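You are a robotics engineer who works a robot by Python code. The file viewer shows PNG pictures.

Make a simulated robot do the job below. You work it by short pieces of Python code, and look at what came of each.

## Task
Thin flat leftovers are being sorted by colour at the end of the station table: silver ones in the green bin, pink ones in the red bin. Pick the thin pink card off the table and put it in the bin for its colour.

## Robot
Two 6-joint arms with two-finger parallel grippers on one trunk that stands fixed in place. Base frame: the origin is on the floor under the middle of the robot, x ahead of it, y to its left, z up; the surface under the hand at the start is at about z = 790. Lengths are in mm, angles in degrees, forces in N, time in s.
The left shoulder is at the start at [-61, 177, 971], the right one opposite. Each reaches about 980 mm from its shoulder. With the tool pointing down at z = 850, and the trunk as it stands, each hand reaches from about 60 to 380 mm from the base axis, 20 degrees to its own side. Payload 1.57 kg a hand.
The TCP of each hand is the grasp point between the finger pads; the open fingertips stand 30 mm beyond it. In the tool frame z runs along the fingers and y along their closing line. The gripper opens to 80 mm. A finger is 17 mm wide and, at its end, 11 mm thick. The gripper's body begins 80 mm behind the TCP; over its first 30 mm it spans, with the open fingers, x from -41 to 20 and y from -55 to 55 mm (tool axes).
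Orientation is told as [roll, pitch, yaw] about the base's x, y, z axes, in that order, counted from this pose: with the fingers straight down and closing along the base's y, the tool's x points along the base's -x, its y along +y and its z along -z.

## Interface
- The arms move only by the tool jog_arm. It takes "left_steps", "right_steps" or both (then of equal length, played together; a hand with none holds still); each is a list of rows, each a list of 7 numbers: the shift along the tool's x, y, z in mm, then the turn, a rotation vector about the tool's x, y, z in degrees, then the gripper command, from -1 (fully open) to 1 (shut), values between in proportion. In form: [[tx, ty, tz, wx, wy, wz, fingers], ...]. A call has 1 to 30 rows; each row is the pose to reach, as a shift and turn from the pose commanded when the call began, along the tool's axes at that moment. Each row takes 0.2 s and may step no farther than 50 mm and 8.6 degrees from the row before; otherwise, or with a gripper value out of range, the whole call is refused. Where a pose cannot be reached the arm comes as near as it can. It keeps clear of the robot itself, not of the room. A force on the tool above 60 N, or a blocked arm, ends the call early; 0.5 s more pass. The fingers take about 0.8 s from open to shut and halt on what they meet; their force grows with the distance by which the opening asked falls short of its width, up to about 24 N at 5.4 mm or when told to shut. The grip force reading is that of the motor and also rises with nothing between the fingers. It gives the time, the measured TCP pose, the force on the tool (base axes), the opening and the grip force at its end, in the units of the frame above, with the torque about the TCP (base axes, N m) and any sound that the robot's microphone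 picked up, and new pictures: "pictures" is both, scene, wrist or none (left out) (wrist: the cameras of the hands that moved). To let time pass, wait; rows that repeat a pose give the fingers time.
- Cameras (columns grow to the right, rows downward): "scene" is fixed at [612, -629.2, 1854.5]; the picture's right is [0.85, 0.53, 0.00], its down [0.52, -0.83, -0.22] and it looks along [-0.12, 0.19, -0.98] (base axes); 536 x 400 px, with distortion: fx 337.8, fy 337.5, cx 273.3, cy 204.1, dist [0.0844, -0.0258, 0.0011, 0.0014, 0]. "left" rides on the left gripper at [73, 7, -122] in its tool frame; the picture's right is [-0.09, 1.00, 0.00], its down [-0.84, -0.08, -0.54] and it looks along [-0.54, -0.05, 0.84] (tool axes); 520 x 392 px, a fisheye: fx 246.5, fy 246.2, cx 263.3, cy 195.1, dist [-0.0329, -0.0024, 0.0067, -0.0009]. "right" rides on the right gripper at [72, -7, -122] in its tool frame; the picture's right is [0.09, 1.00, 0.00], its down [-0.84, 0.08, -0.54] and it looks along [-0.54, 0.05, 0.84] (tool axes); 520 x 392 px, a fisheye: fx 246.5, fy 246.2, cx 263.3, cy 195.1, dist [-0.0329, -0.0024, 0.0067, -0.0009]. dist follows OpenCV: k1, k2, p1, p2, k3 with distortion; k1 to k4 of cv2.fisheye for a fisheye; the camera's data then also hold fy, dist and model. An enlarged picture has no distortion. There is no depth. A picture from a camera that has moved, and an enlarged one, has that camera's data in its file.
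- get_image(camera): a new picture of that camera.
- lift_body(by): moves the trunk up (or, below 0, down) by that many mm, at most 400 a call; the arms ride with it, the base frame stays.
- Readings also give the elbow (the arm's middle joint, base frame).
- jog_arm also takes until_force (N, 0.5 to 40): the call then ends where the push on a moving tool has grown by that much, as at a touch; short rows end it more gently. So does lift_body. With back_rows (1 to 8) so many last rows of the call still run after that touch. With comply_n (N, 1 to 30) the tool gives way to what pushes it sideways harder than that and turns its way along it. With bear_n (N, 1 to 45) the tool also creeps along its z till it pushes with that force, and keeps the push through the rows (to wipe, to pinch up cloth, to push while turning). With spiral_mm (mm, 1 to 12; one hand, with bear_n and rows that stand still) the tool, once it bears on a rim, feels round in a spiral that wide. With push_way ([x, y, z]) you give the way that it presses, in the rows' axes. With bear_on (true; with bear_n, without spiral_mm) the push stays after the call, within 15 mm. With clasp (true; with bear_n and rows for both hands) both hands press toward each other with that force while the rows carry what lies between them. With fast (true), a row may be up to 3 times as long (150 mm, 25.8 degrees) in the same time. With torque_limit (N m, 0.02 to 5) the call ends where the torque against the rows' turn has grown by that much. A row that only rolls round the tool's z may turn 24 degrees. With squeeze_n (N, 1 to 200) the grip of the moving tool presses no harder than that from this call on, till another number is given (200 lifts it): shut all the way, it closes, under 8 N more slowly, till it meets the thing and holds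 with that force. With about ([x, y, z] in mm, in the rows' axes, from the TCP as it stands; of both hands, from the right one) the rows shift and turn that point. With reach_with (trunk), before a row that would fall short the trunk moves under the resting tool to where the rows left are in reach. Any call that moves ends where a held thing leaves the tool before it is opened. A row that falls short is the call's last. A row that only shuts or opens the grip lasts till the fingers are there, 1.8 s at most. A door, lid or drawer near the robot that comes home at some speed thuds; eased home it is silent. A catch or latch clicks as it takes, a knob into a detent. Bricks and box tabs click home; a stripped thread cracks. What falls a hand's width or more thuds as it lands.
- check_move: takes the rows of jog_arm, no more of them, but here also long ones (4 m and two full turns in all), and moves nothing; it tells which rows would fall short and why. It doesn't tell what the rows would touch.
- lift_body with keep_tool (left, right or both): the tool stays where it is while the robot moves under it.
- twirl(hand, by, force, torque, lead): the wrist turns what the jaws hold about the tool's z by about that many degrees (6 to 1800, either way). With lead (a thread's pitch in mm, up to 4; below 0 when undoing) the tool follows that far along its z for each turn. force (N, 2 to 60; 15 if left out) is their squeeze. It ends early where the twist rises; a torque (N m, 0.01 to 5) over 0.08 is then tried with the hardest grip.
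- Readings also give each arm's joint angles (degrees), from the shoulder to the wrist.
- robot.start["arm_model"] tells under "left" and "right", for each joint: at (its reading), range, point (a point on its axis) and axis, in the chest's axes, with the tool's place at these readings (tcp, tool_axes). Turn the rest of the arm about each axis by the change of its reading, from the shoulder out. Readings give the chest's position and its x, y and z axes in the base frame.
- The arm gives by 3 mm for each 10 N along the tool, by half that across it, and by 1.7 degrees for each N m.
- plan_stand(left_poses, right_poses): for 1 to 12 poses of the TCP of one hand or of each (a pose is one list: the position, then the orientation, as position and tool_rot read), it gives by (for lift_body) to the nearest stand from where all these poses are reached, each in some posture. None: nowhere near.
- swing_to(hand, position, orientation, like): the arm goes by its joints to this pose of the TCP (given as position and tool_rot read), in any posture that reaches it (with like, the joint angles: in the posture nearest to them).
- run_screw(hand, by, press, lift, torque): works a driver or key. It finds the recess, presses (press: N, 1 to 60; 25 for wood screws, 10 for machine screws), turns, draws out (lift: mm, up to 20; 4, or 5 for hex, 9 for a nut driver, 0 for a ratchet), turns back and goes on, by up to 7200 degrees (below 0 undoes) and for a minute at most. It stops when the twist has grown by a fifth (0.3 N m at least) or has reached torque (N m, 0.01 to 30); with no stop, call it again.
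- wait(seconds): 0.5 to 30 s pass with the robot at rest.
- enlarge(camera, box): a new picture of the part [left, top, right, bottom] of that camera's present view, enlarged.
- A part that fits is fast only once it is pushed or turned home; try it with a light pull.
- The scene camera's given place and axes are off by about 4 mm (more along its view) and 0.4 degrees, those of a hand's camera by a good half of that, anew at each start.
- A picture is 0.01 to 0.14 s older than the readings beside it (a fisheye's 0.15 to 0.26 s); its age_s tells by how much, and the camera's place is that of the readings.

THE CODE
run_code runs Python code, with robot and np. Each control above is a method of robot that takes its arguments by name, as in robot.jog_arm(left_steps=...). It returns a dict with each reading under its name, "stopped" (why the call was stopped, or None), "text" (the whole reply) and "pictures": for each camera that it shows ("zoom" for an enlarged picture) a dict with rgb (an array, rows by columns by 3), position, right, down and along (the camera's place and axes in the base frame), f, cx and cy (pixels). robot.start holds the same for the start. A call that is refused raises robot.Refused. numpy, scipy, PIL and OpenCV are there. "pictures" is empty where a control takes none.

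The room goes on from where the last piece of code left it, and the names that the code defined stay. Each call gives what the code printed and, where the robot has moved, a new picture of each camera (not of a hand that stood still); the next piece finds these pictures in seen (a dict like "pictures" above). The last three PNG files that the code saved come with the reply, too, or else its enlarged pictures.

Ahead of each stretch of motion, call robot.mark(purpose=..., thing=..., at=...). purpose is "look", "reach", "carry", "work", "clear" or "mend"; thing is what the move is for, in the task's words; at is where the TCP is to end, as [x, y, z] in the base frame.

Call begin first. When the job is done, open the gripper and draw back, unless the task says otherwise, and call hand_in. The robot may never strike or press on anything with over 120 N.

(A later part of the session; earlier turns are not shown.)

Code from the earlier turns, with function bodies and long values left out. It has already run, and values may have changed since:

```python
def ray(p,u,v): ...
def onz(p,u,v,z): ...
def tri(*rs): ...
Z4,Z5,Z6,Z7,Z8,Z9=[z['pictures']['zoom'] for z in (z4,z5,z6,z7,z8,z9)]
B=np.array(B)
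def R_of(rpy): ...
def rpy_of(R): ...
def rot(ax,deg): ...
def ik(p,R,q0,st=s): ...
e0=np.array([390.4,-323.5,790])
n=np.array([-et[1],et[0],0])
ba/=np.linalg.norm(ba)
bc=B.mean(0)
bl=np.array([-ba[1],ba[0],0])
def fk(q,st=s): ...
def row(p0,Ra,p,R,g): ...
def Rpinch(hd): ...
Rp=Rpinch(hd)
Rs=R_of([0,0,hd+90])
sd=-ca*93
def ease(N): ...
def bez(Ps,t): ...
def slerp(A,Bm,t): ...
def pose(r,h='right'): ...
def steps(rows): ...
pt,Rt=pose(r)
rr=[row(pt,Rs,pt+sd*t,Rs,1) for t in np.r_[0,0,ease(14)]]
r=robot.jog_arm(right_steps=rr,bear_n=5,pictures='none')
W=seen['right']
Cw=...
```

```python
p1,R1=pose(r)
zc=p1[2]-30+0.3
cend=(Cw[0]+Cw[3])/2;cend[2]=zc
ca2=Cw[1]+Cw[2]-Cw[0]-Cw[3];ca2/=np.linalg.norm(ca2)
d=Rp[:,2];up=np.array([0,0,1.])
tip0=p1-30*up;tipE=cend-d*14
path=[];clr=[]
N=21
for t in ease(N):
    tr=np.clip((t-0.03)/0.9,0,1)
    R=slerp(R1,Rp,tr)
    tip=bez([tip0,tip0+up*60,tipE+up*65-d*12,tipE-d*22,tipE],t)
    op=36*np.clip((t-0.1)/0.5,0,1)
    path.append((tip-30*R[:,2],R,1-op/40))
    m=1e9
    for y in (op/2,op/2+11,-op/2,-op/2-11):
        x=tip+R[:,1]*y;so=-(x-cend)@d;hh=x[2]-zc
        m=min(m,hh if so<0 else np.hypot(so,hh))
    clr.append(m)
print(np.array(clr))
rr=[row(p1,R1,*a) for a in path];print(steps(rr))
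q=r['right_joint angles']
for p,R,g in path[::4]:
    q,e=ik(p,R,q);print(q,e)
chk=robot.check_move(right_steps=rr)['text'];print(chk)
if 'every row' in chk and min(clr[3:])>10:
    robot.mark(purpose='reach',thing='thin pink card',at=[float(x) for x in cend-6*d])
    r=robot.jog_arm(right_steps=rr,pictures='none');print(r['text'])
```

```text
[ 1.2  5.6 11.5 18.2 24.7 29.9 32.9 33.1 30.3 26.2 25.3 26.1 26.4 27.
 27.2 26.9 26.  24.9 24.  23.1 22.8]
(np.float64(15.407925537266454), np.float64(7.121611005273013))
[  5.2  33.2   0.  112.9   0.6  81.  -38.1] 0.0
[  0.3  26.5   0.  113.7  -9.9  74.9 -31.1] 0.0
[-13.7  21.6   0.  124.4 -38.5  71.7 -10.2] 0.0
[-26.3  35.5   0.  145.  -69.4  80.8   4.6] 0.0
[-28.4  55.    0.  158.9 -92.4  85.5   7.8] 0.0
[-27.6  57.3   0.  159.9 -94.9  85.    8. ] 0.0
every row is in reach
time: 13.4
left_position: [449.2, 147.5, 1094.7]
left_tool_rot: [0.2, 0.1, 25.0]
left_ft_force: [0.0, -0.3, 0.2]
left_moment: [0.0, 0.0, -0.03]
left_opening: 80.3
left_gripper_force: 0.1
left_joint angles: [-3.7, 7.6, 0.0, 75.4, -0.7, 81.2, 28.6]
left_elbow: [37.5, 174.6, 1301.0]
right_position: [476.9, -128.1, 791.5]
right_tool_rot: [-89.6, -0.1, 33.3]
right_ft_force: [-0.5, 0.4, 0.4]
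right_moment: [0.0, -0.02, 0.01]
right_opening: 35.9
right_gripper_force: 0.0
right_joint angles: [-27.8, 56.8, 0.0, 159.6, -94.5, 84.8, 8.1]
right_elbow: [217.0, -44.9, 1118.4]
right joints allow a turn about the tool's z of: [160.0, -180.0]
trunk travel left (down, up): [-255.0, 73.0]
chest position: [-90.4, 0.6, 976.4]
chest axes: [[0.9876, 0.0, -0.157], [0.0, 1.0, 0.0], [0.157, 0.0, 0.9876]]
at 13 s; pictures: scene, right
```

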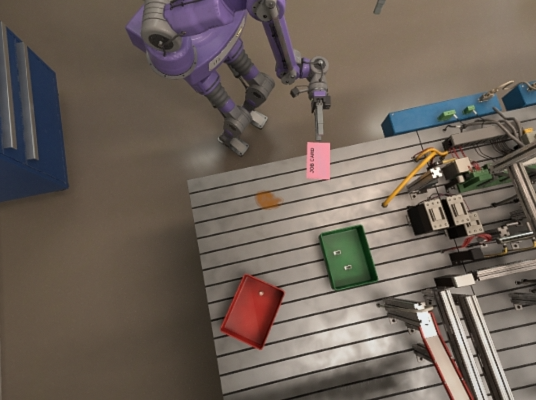

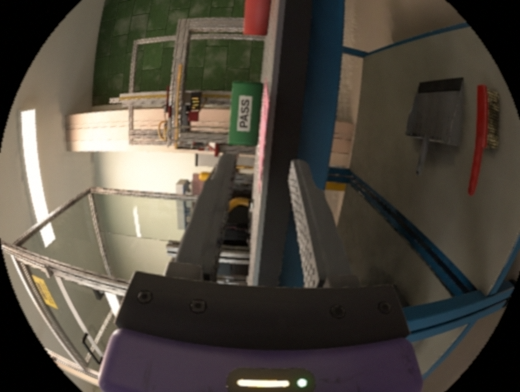

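```python
za=robot.enlarge(camera='right',box=[200,70,330,200]);ZA=za['pictures']['zoom']
zb=robot.enlarge(camera='scene',box=[280,115,360,190]);ZB=zb['pictures']['zoom']
zc_=robot.enlarge(camera='left',box=[50,60,170,170]);ZC=zc_['pictures']['zoom']
print({a:b for a,b in ZA.items() if a!='rgb'})
def proj(p,X):
    v=np.array(X)-p['position'];return np.array([p['cx']+p['f']*(v@p['right'])/(v@p['along']),p['cy']+p['f']*(v@p['down'])/(v@p['along'])])
p2,R2=pose(r)
for Z in (ZA,ZB,ZC):
    print([proj(Z,c) for c in Cw],[proj(Z,p2+R2@np.array([x,y,30])) for x in (8.5,-8.5) for y in (-18,18)])
```

```text
{'position': array([348.4, -66.4, 800.7]), 'right': array([-0.1, -0. , -1. ]), 'down': array([ 0.4,  0.9, -0.1]), 'along': array([ 0.9, -0.4, -0.1]), 'f': 863.3, 'cx': 252.5, 'cy': 501.9, 'age_s': 0.235}
[array([277.9, 170.5]), array([266.3,  52.6]), array([244.8, 293.3]), array([243. , 508.1])] [array([169.1, 348.6]), array([358.5, 364.6]), array([165.8, 428.4]), array([345.1, 442.7])]
[array([200.2, 141.4]), array([197.4, 334.1]), array([322. , 338.8]), array([321.1, 144.3])] [array([251.1, 108.9]), array([244.2, 131.7]), array([278.2, 108.4]), array([270.5, 131.2])]
[array([267.3, 171.3]), array([115.7, 208.8]), array([193.2, 315.9]), array([332. , 284.9])] [array([294.9, 214.9]), array([328.6, 214.2]), array([310.7, 240.9]), array([342.4, 238.3])]
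at 13 s; pictures: 046_zoom.png, 047_zoom.png, 048_zoom.png
```

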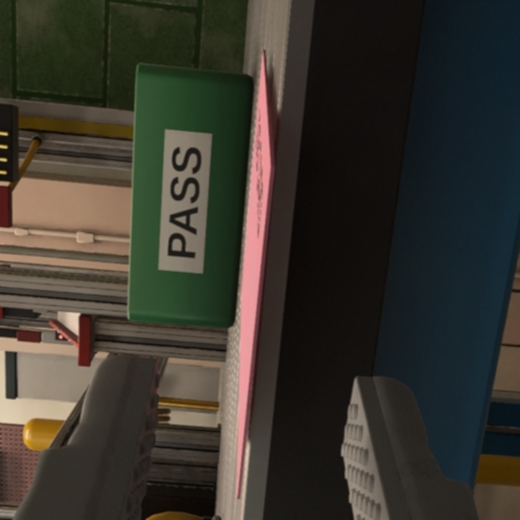

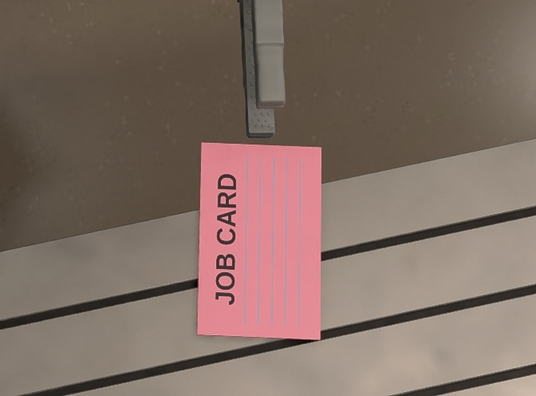

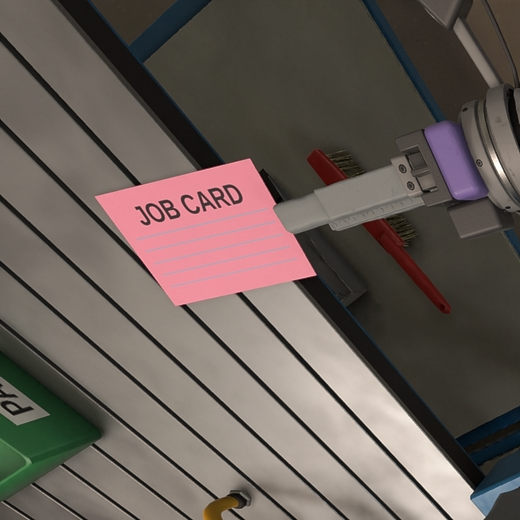

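```python
pc=path[-1][0];g0=path[-1][2]
pgr=pc+d*41+up*0.3
rr=[row(pc,Rp,pc+(pgr-pc)*t,Rp,g0+(0.55-g0)*t*t) for t in ease(6)]+[row(pc,Rp,pgr,Rp,1)]*2
r=robot.jog_arm(right_steps=rr,pictures='none');print(r['text'])
za=robot.enlarge(camera='right',box=[200,70,330,220]);ZA=za['pictures']['zoom']
zb=robot.enlarge(camera='scene',box=[280,115,360,190]);ZB=zb['pictures']['zoom']
```

```text
time: 15.6
left_position: [449.2, 147.5, 1094.7]
left_tool_rot: [0.2, 0.1, 25.0]
left_ft_force: [0.3, -1.1, -0.2]
left_mean force: [-0.03, -0.6, -0.29]
left_moment: [0.02, -0.01, -0.01]
left_opening: 80.3
left_gripper_force: 0.0
left_joint angles: [-3.7, 7.6, 0.0, 75.4, -0.7, 81.2, 28.7]
left_elbow: [37.5, 174.6, 1301.0]
right_position: [499.9, -162.2, 792.5]
right_tool_rot: [-89.8, -0.1, 33.0]
right_ft_force: [0.6, 0.2, -0.6]
right_mean force: [-0.07, -0.06, 0.09]
right_moment: [0.0, 0.01, 0.0]
right_opening: 1.1
right_gripper_force: 24.2
right_joint angles: [-23.0, 56.8, 0.0, 158.4, -94.9, 80.3, 8.5]
right_elbow: [229.5, -67.1, 1114.1]
right joints allow a turn about the tool's z of: [160.0, -180.0]
trunk travel left (down, up): [-255.0, 73.0]
chest position: [-90.4, 0.6, 976.4]
chest axes: [[0.9876, 0.0, -0.157], [0.0, 1.0, 0.0], [0.157, 0.0, 0.9876]]
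at 16 s; pictures: scene, right, 050_zoom.png, 051_zoom.png
```

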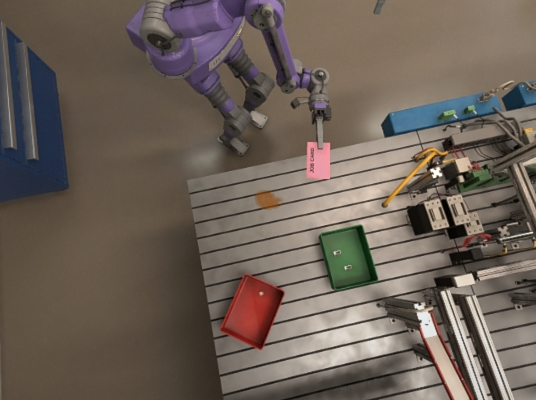

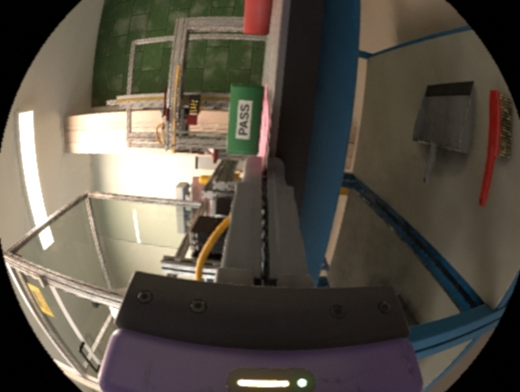

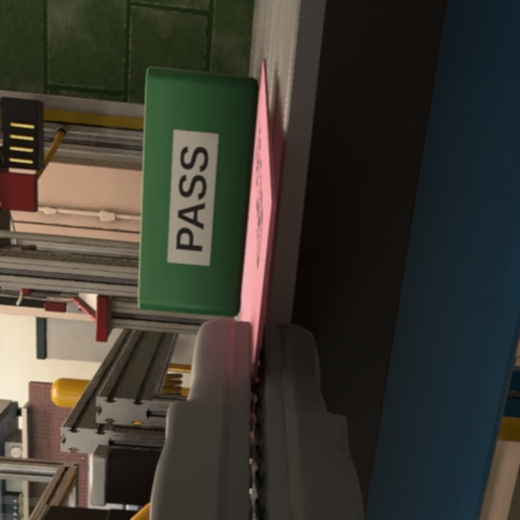

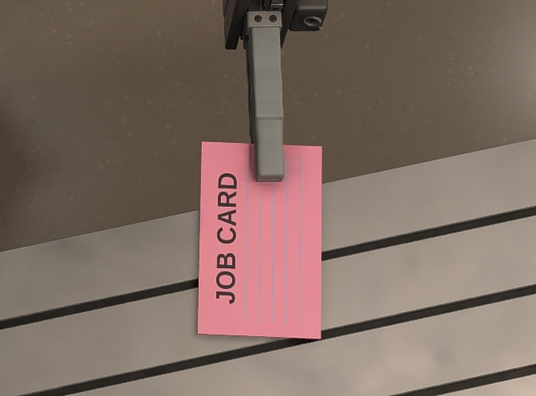

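```python
p3,R3=pose(r)
Ct=np.array([R3.T@(c-p3) for c in Cw]);Ct[:,1]=0;print(Ct)
print('thing',tri(ray(Z6,302,119),ray(Z7,407,244)))
chd2=np.degrees(np.arctan2(ca2[1],ca2[0]));bhd=np.degrees(np.arctan2(ba[1],ba[0]))
thd=bhd+3
ta=np.array([np.cos(np.radians(thd)),np.sin(np.radians(thd)),0]);tl=np.array([-ta[1],ta[0],0])
Rb=rot(tl,42)@rot([0,0,1],thd-chd2)@Rp
far_t=(Ct[1]+Ct[2])/2
pb=np.r_[(bc+ba*64)[:2],799]-Rb@far_t
pov=pb+up*78-ba*22
print(pb,pov,[pb+Rb@c for c in Ct])
path=[]
for t in ease(24):
    p=bez([pgr,pgr+up*190,pov+up*10-ba*120,pov],t);R=slerp(Rp,Rb,np.clip((t-0.12)/0.88,0,1))
    path.append((p,R,1))
q=r['right_joint angles']
for p,R,g in path[1::2]:
    q,e=ik(p,R,q);print(p,p+R@Ct[2],q,e)
rr=[row(pgr,Rp,*a) for a in path];print(steps(rr))
chk=robot.check_move(right_steps=rr+[row(pgr,Rp,pb,Rb,1)])['text'];print(chk)
if 'every row' in chk and steps(rr)[0]<50:
    robot.mark(purpose='carry',thing='thin pink card',at=[float(x) for x in pb])
    r=robot.jog_arm(right_steps=rr,pictures='none');print(r['text'])
```

```text
[[ 39.8   0.    2.7]
 [ 46.4   0.  130.2]
 [-30.6   0.  134.6]
 [-36.8   0.    5.9]]
thing (array([ 599. , -682.1,  804.5]), [1.0, 1.0])
[ 597.5 -696.5  887.7] [ 594.2 -674.8  965.7] [array([ 559.4, -707.9,  884.6]), array([ 578.2, -800.9,  799.2]), array([ 653.8, -785.8,  798.8]), array([ 634.5, -692.1,  885. ])]
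[ 499.5 -164.6  803.1] [ 598.4 -260.8  803.1] [-23.   55.2   0.  157.8 -95.   80.4   8.4] 0.0
[ 500.6 -170.3  831.2] [ 599.5 -266.5  831.2] [-22.5  50.4   0.  155.5 -95.   79.9   8.5] 0.0
[ 504.5 -190.3  867.5] [ 602.2 -287.7  863.7] [-20.5  43.1   0.  150.9 -93.2  78.4   8.6] 0.0
[ 512.5 -231.6  903.6] [ 606.3 -331.7  888.9] [-16.   34.2   0.  143.2 -88.   75.2   8.5] 0.0
[ 524.8 -295.1  933.4] [ 613.7 -397.1  906.3] [ -8.4  27.1   0.  134.4 -81.7  69.2   7.2] 0.0
[ 540.1 -375.   953.9] [ 623.3 -477.4  913.7] [  1.2  23.8   0.  125.6 -74.2  61.7   3.4] 0.0
[ 556.2 -460.3  965.2] [ 633.3 -561.7  912.2] [ 10.9  25.1   0.  117.2 -65.2  55.1  -2.8] 0.0
[ 570.8 -539.   969.4] [ 641.7 -638.   904.6] [ 18.9  29.8   0.  109.3 -55.8  51.1 -10.5] 0.0
[ 582.1 -601.7  969.4] [ 647.3 -697.6  894.7] [ 24.5  36.2   0.  101.8 -47.5  49.8 -17.4] 0.0
[ 589.4 -644.2  967.8] [ 649.9 -736.9  885.5] [ 28.   42.3   0.   95.2 -41.4  50.3 -22.4] 0.0
[ 593.1 -667.5  966.3] [ 650.5 -757.7  879.1] [ 29.8  46.9   0.   90.3 -37.8  51.2 -25.2] 0.0
[ 594.2 -674.8  965.7] [ 650.5 -764.   876.8] [ 30.4  48.7   0.   88.4 -36.6  51.6 -26.1] 0.0
(np.float64(44.01845131746354), np.float64(3.2421219076516374))
every row is in reach
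time: 20.8
left_position: [449.1, 147.5, 1094.7]
left_tool_rot: [0.2, 0.1, 25.0]
left_ft_force: [-0.6, -0.1, -0.5]
left_moment: [-0.01, 0.04, 0.0]
left_opening: 80.3
left_gripper_force: 0.0
left_joint angles: [-3.7, 7.6, 0.0, 75.4, -0.7, 81.2, 28.6]
left_elbow: [37.5, 174.6, 1301.0]
right_position: [595.5, -674.5, 962.8]
right_tool_rot: [-48.0, -2.0, 13.9]
right_ft_force: [-0.1, -0.6, 0.8]
right_moment: [0.0, -0.02, 0.0]
right_opening: 1.1
right_gripper_force: 23.9
right_joint angles: [30.3, 48.8, 0.0, 88.6, -36.5, 51.4, -26.3]
right_elbow: [193.6, -305.5, 1160.1]
right joints allow a turn about the tool's z of: [190.0, -140.0]
trunk travel left (down, up): [-255.0, 73.0]
chest position: [-90.5, 0.6, 976.4]
chest axes: [[0.9876, 0.0, -0.157], [0.0, 1.0, 0.0], [0.157, 0.0, 0.9876]]
at 21 s; pictures: scene, right
```

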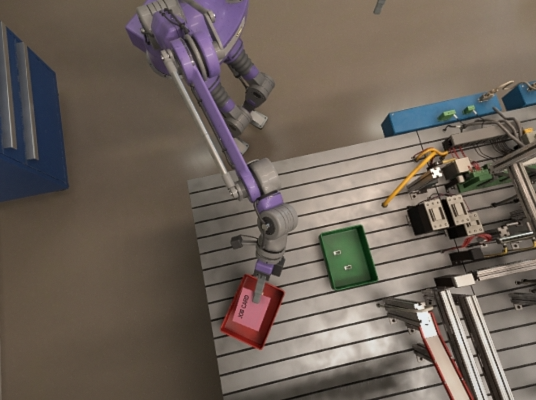

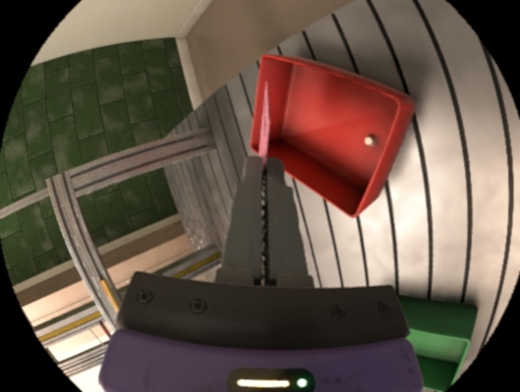

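```python
W=seen['right']
Bw=np.array([onz(W,*a,853) for a in [(415,100),(262,55),(251,150),(355,217)]]);print(Bw,Bw.mean(0),B)
za=robot.enlarge(camera='right',box=[240,40,430,230]);ZA=za['pictures']['zoom']
zc_=robot.enlarge(camera='right',box=[335,105,405,175]);ZC=zc_['pictures']['zoom']
zb=robot.enlarge(camera='scene',box=[205,265,300,360]);ZB=zb['pictures']['zoom']
p4,R4=pose(r)
print([proj(ZB,p4+R4@c) for c in Ct],[proj(ZA,p4+R4@c) for c in Ct])
```

```text
[[ 526.9 -648.   853. ]
 [ 559.7 -820.7  853. ]
 [ 684.9 -799.9  853. ]
 [ 654.9 -639.4  853. ]] [ 606.6 -727.   853. ] [[ 532.2 -657.6  851.4]
 [ 557.2 -820.7  852.9]
 [ 680.3 -802.9  853. ]
 [ 656.2 -639.1  854.4]]
[array([229.4,  96.9]), array([187.2, 235.4]), array([298.4, 279.6]), array([349. , 141.9])] [array([ 68.3, 292.5]), array([ 61.9, 208.5]), array([ 48.2, 350.6]), array([ 44.7, 500.2])]
at 21 s; pictures: 056_zoom.png, 057_zoom.png, 058_zoom.png
```

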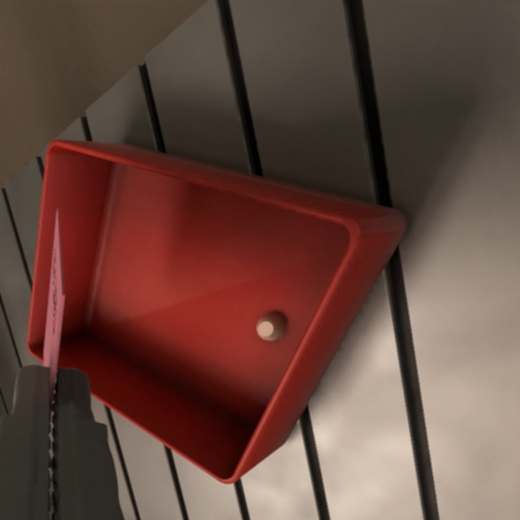

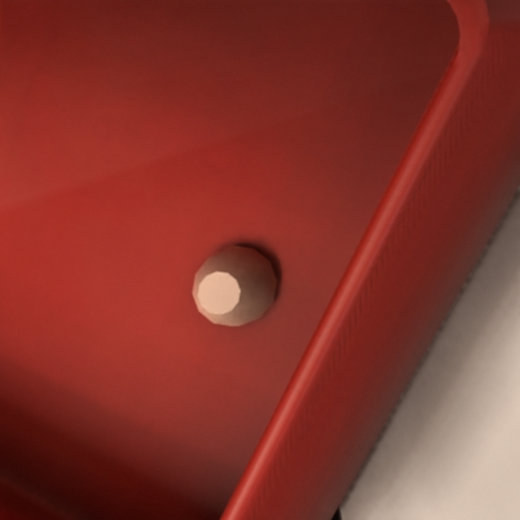

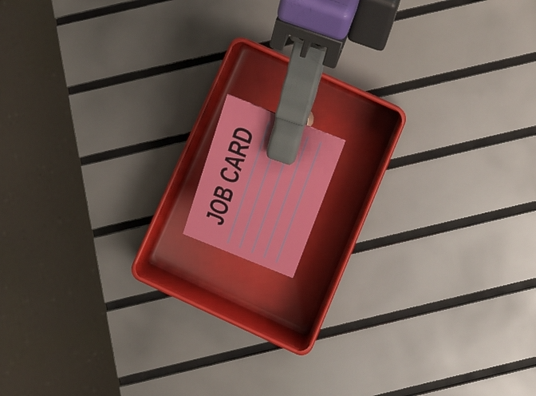

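```python
Bw=np.array([onz(ZA,*a,853) for a in [(358,222),(50,142),(27,348),(232,484)]]);print(Bw,Bw.mean(0),(Bw-bc)@ba,(Bw-bc)@bl)
print('floor corners',tri(ray(ZA,116,168),ray(Z6,153,260)),tri(ray(ZA,88,328),ray(Z6,305,330)))
pb2=pb+up*1.5
print([((pb2+Rb@c-bc)@ba,(pb2+Rb@c-bc)@bl) for c in Ct])
if np.linalg.norm((Bw.mean(0)-bc)[:2])<6:
    rr=[row(pov,Rb,bez([pov,pb2+up*30,pb2],t),Rb,1) for t in ease(9)]
    r=robot.jog_arm(right_steps=rr,pictures='none');print(r['text'])
    za=robot.enlarge(camera='right',box=[190,20,420,260]);ZA=za['pictures']['zoom']
    zb=robot.enlarge(camera='scene',box=[205,265,300,360]);ZB=zb['pictures']['zoom']
```

```text
[[ 533.7 -659.5  853. ]
 [ 559.5 -819.3  853. ]
 [ 681.6 -801.9  853. ]
 [ 655.7 -638.4  853. ]] [ 607.6 -729.8  853. ] [-80.6  81.3  82.2 -83.3] [-61.5 -59.7  63.6  62.3]
floor corners (array([ 566.2, -814.2,  802.1]), [3.7, 3.7]) (array([ 676.9, -799.6,  795.4]), [0.1, 0.1])
[(np.float64(-28.897078418034035), np.float64(-43.28446264278852)), (np.float64(65.84850709677553), np.float64(-38.51167040697497)), (np.float64(62.151492903224295), np.float64(38.51167040697507)), (np.float64(-33.39299371600816), np.float64(33.311845387089576))]
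time: 22.9
left_position: [449.2, 147.5, 1094.7]
left_tool_rot: [0.2, 0.1, 25.0]
left_ft_force: [-0.3, 0.0, 0.3]
left_moment: [0.0, 0.0, -0.02]
left_opening: 80.3
left_gripper_force: 0.0
left_joint angles: [-3.7, 7.6, 0.0, 75.4, -0.7, 81.2, 28.7]
left_elbow: [37.5, 174.6, 1301.0]
right_position: [600.3, -695.7, 887.0]
right_tool_rot: [-48.0, -2.0, 14.0]
right_ft_force: [-0.8, 0.1, 0.7]
right_moment: [0.03, -0.06, -0.02]
right_opening: 1.1
right_gripper_force: 23.8
right_joint angles: [31.1, 56.0, 0.0, 95.9, -36.0, 50.9, -27.1]
right_elbow: [206.9, -321.4, 1121.2]
right joints allow a turn about the tool's z of: [200.0, -140.0]
trunk travel left (down, up): [-255.0, 73.0]
chest position: [-90.4, 0.6, 976.4]
chest axes: [[0.9876, 0.0, -0.1571], [0.0, 1.0, 0.0], [0.1571, 0.0, 0.9876]]
at 23 s; pictures: scene, right, 060_zoom.png, 061_zoom.png
```

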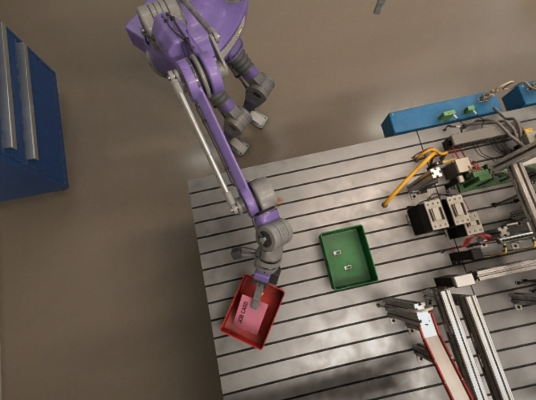

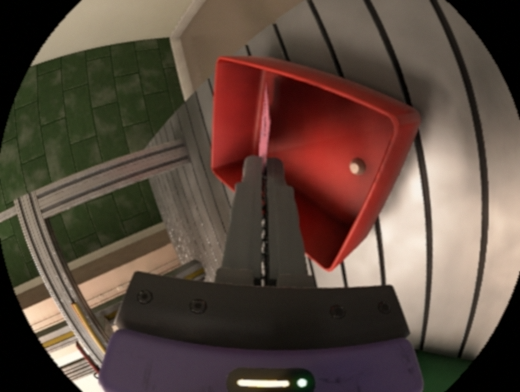

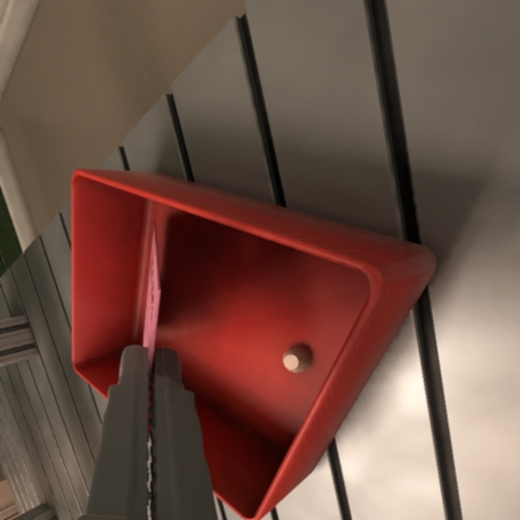

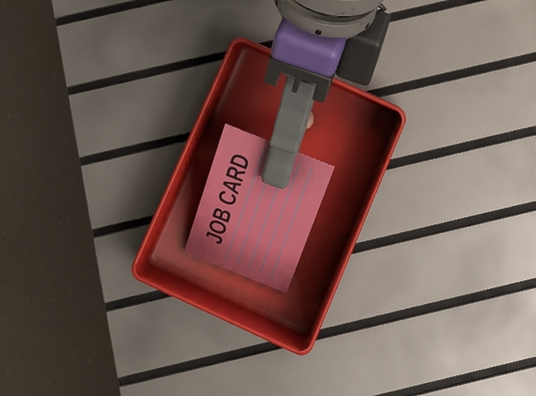

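```python
zb_=Rb[:,2]
pe=pb2-zb_*120+up*55
g1=1-34/40
rr=[row(pb2,Rb,pb2,Rb,g1)]
for t in ease(14):
    p=bez([pb2,pb2-zb_*25,pb2-zb_*80,pe],t)
    rr.append(row(pb2,Rb,p,Rb,g1+(-1-g1)*float(np.clip((t-0.7)/0.3,0,1))))
chk=robot.check_move(right_steps=rr)['text'];print(chk,steps(rr))
if 'every row' in chk:
    robot.mark(purpose='clear',thing='thin pink card',at=[float(x) for x in pe])
    r=robot.jog_arm(right_steps=rr,pictures='none');print(r['text'])
    za=robot.enlarge(camera='right',box=[220,40,420,240]);ZA=za['pictures']['zoom']
    zb=robot.enlarge(camera='scene',box=[205,265,300,360]);ZB=zb['pictures']['zoom']
    zb=robot.enlarge(camera='scene',box=[180,140,420,380])
```

```text
every row is in reach (np.float64(19.48940694227459), np.float64(0.0))
time: 27.1
left_position: [449.2, 147.5, 1094.7]
left_tool_rot: [0.2, 0.1, 25.0]
left_ft_force: [0.0, 0.1, 0.0]
left_moment: [-0.03, -0.04, -0.03]
left_opening: 80.3
left_gripper_force: 0.1
left_joint angles: [-3.7, 7.6, 0.0, 75.4, -0.7, 81.2, 28.7]
left_elbow: [37.5, 174.6, 1301.0]
right_position: [577.3, -609.9, 1022.4]
right_tool_rot: [-47.7, -1.9, 14.0]
right_ft_force: [0.2, 0.4, 0.8]
right_moment: [-0.03, 0.0, -0.01]
right_opening: 80.0
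right_gripper_force: 0.1
right_joint angles: [26.6, 36.3, 0.0, 87.5, -38.4, 53.7, -22.8]
right_elbow: [161.8, -268.7, 1213.8]
right joints allow a turn about the tool's z of: [190.0, -150.0]
trunk travel left (down, up): [-255.0, 73.0]
chest position: [-90.4, 0.6, 976.4]
chest axes: [[0.9876, 0.0, -0.1571], [0.0, 1.0, 0.0], [0.1571, 0.0, 0.9876]]
at 27 s; pictures: scene, right, 065_zoom.png, 066_zoom.png, 067_zoom.png
```

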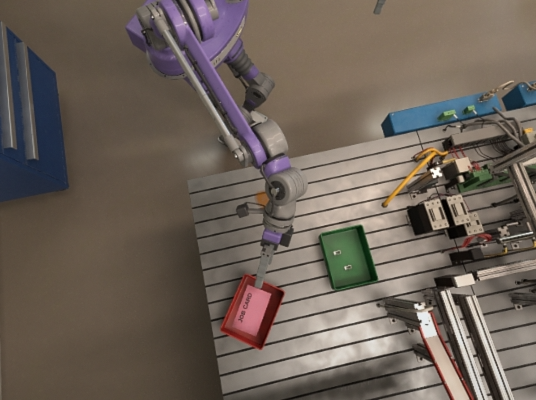

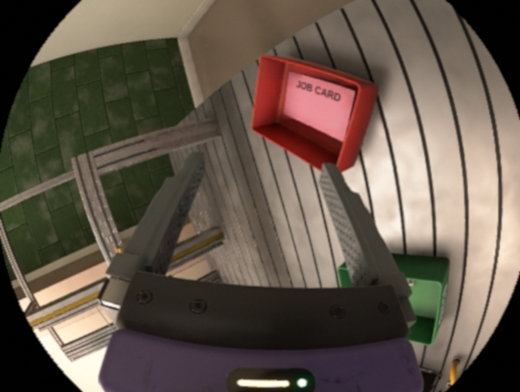

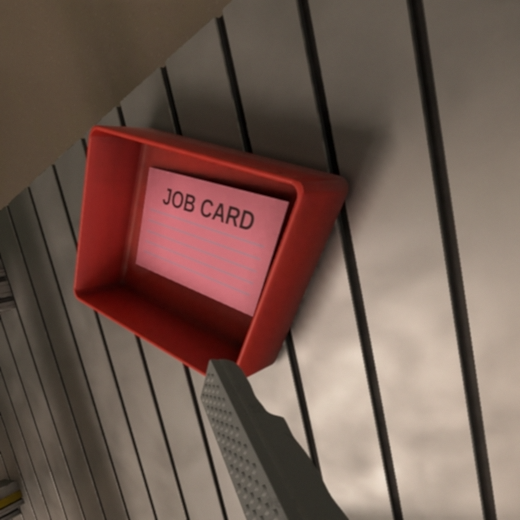

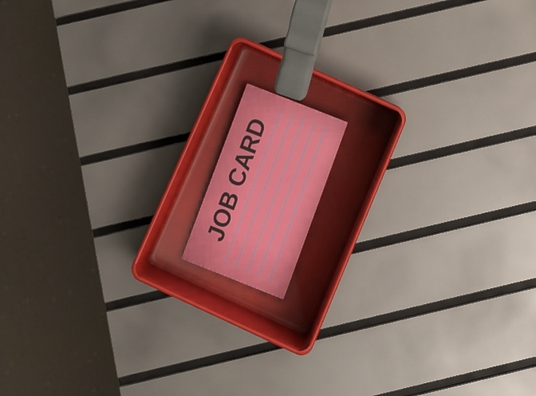

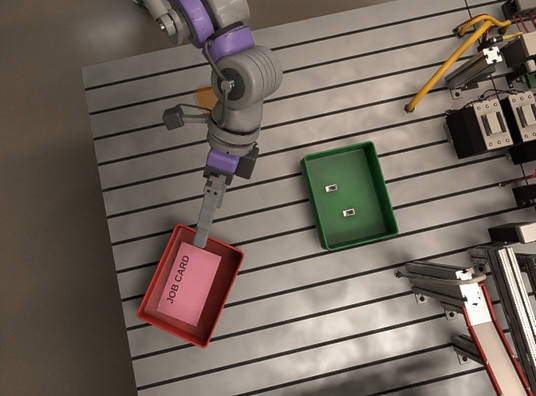

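Request:
hand_in()

```text
Handed in.
```

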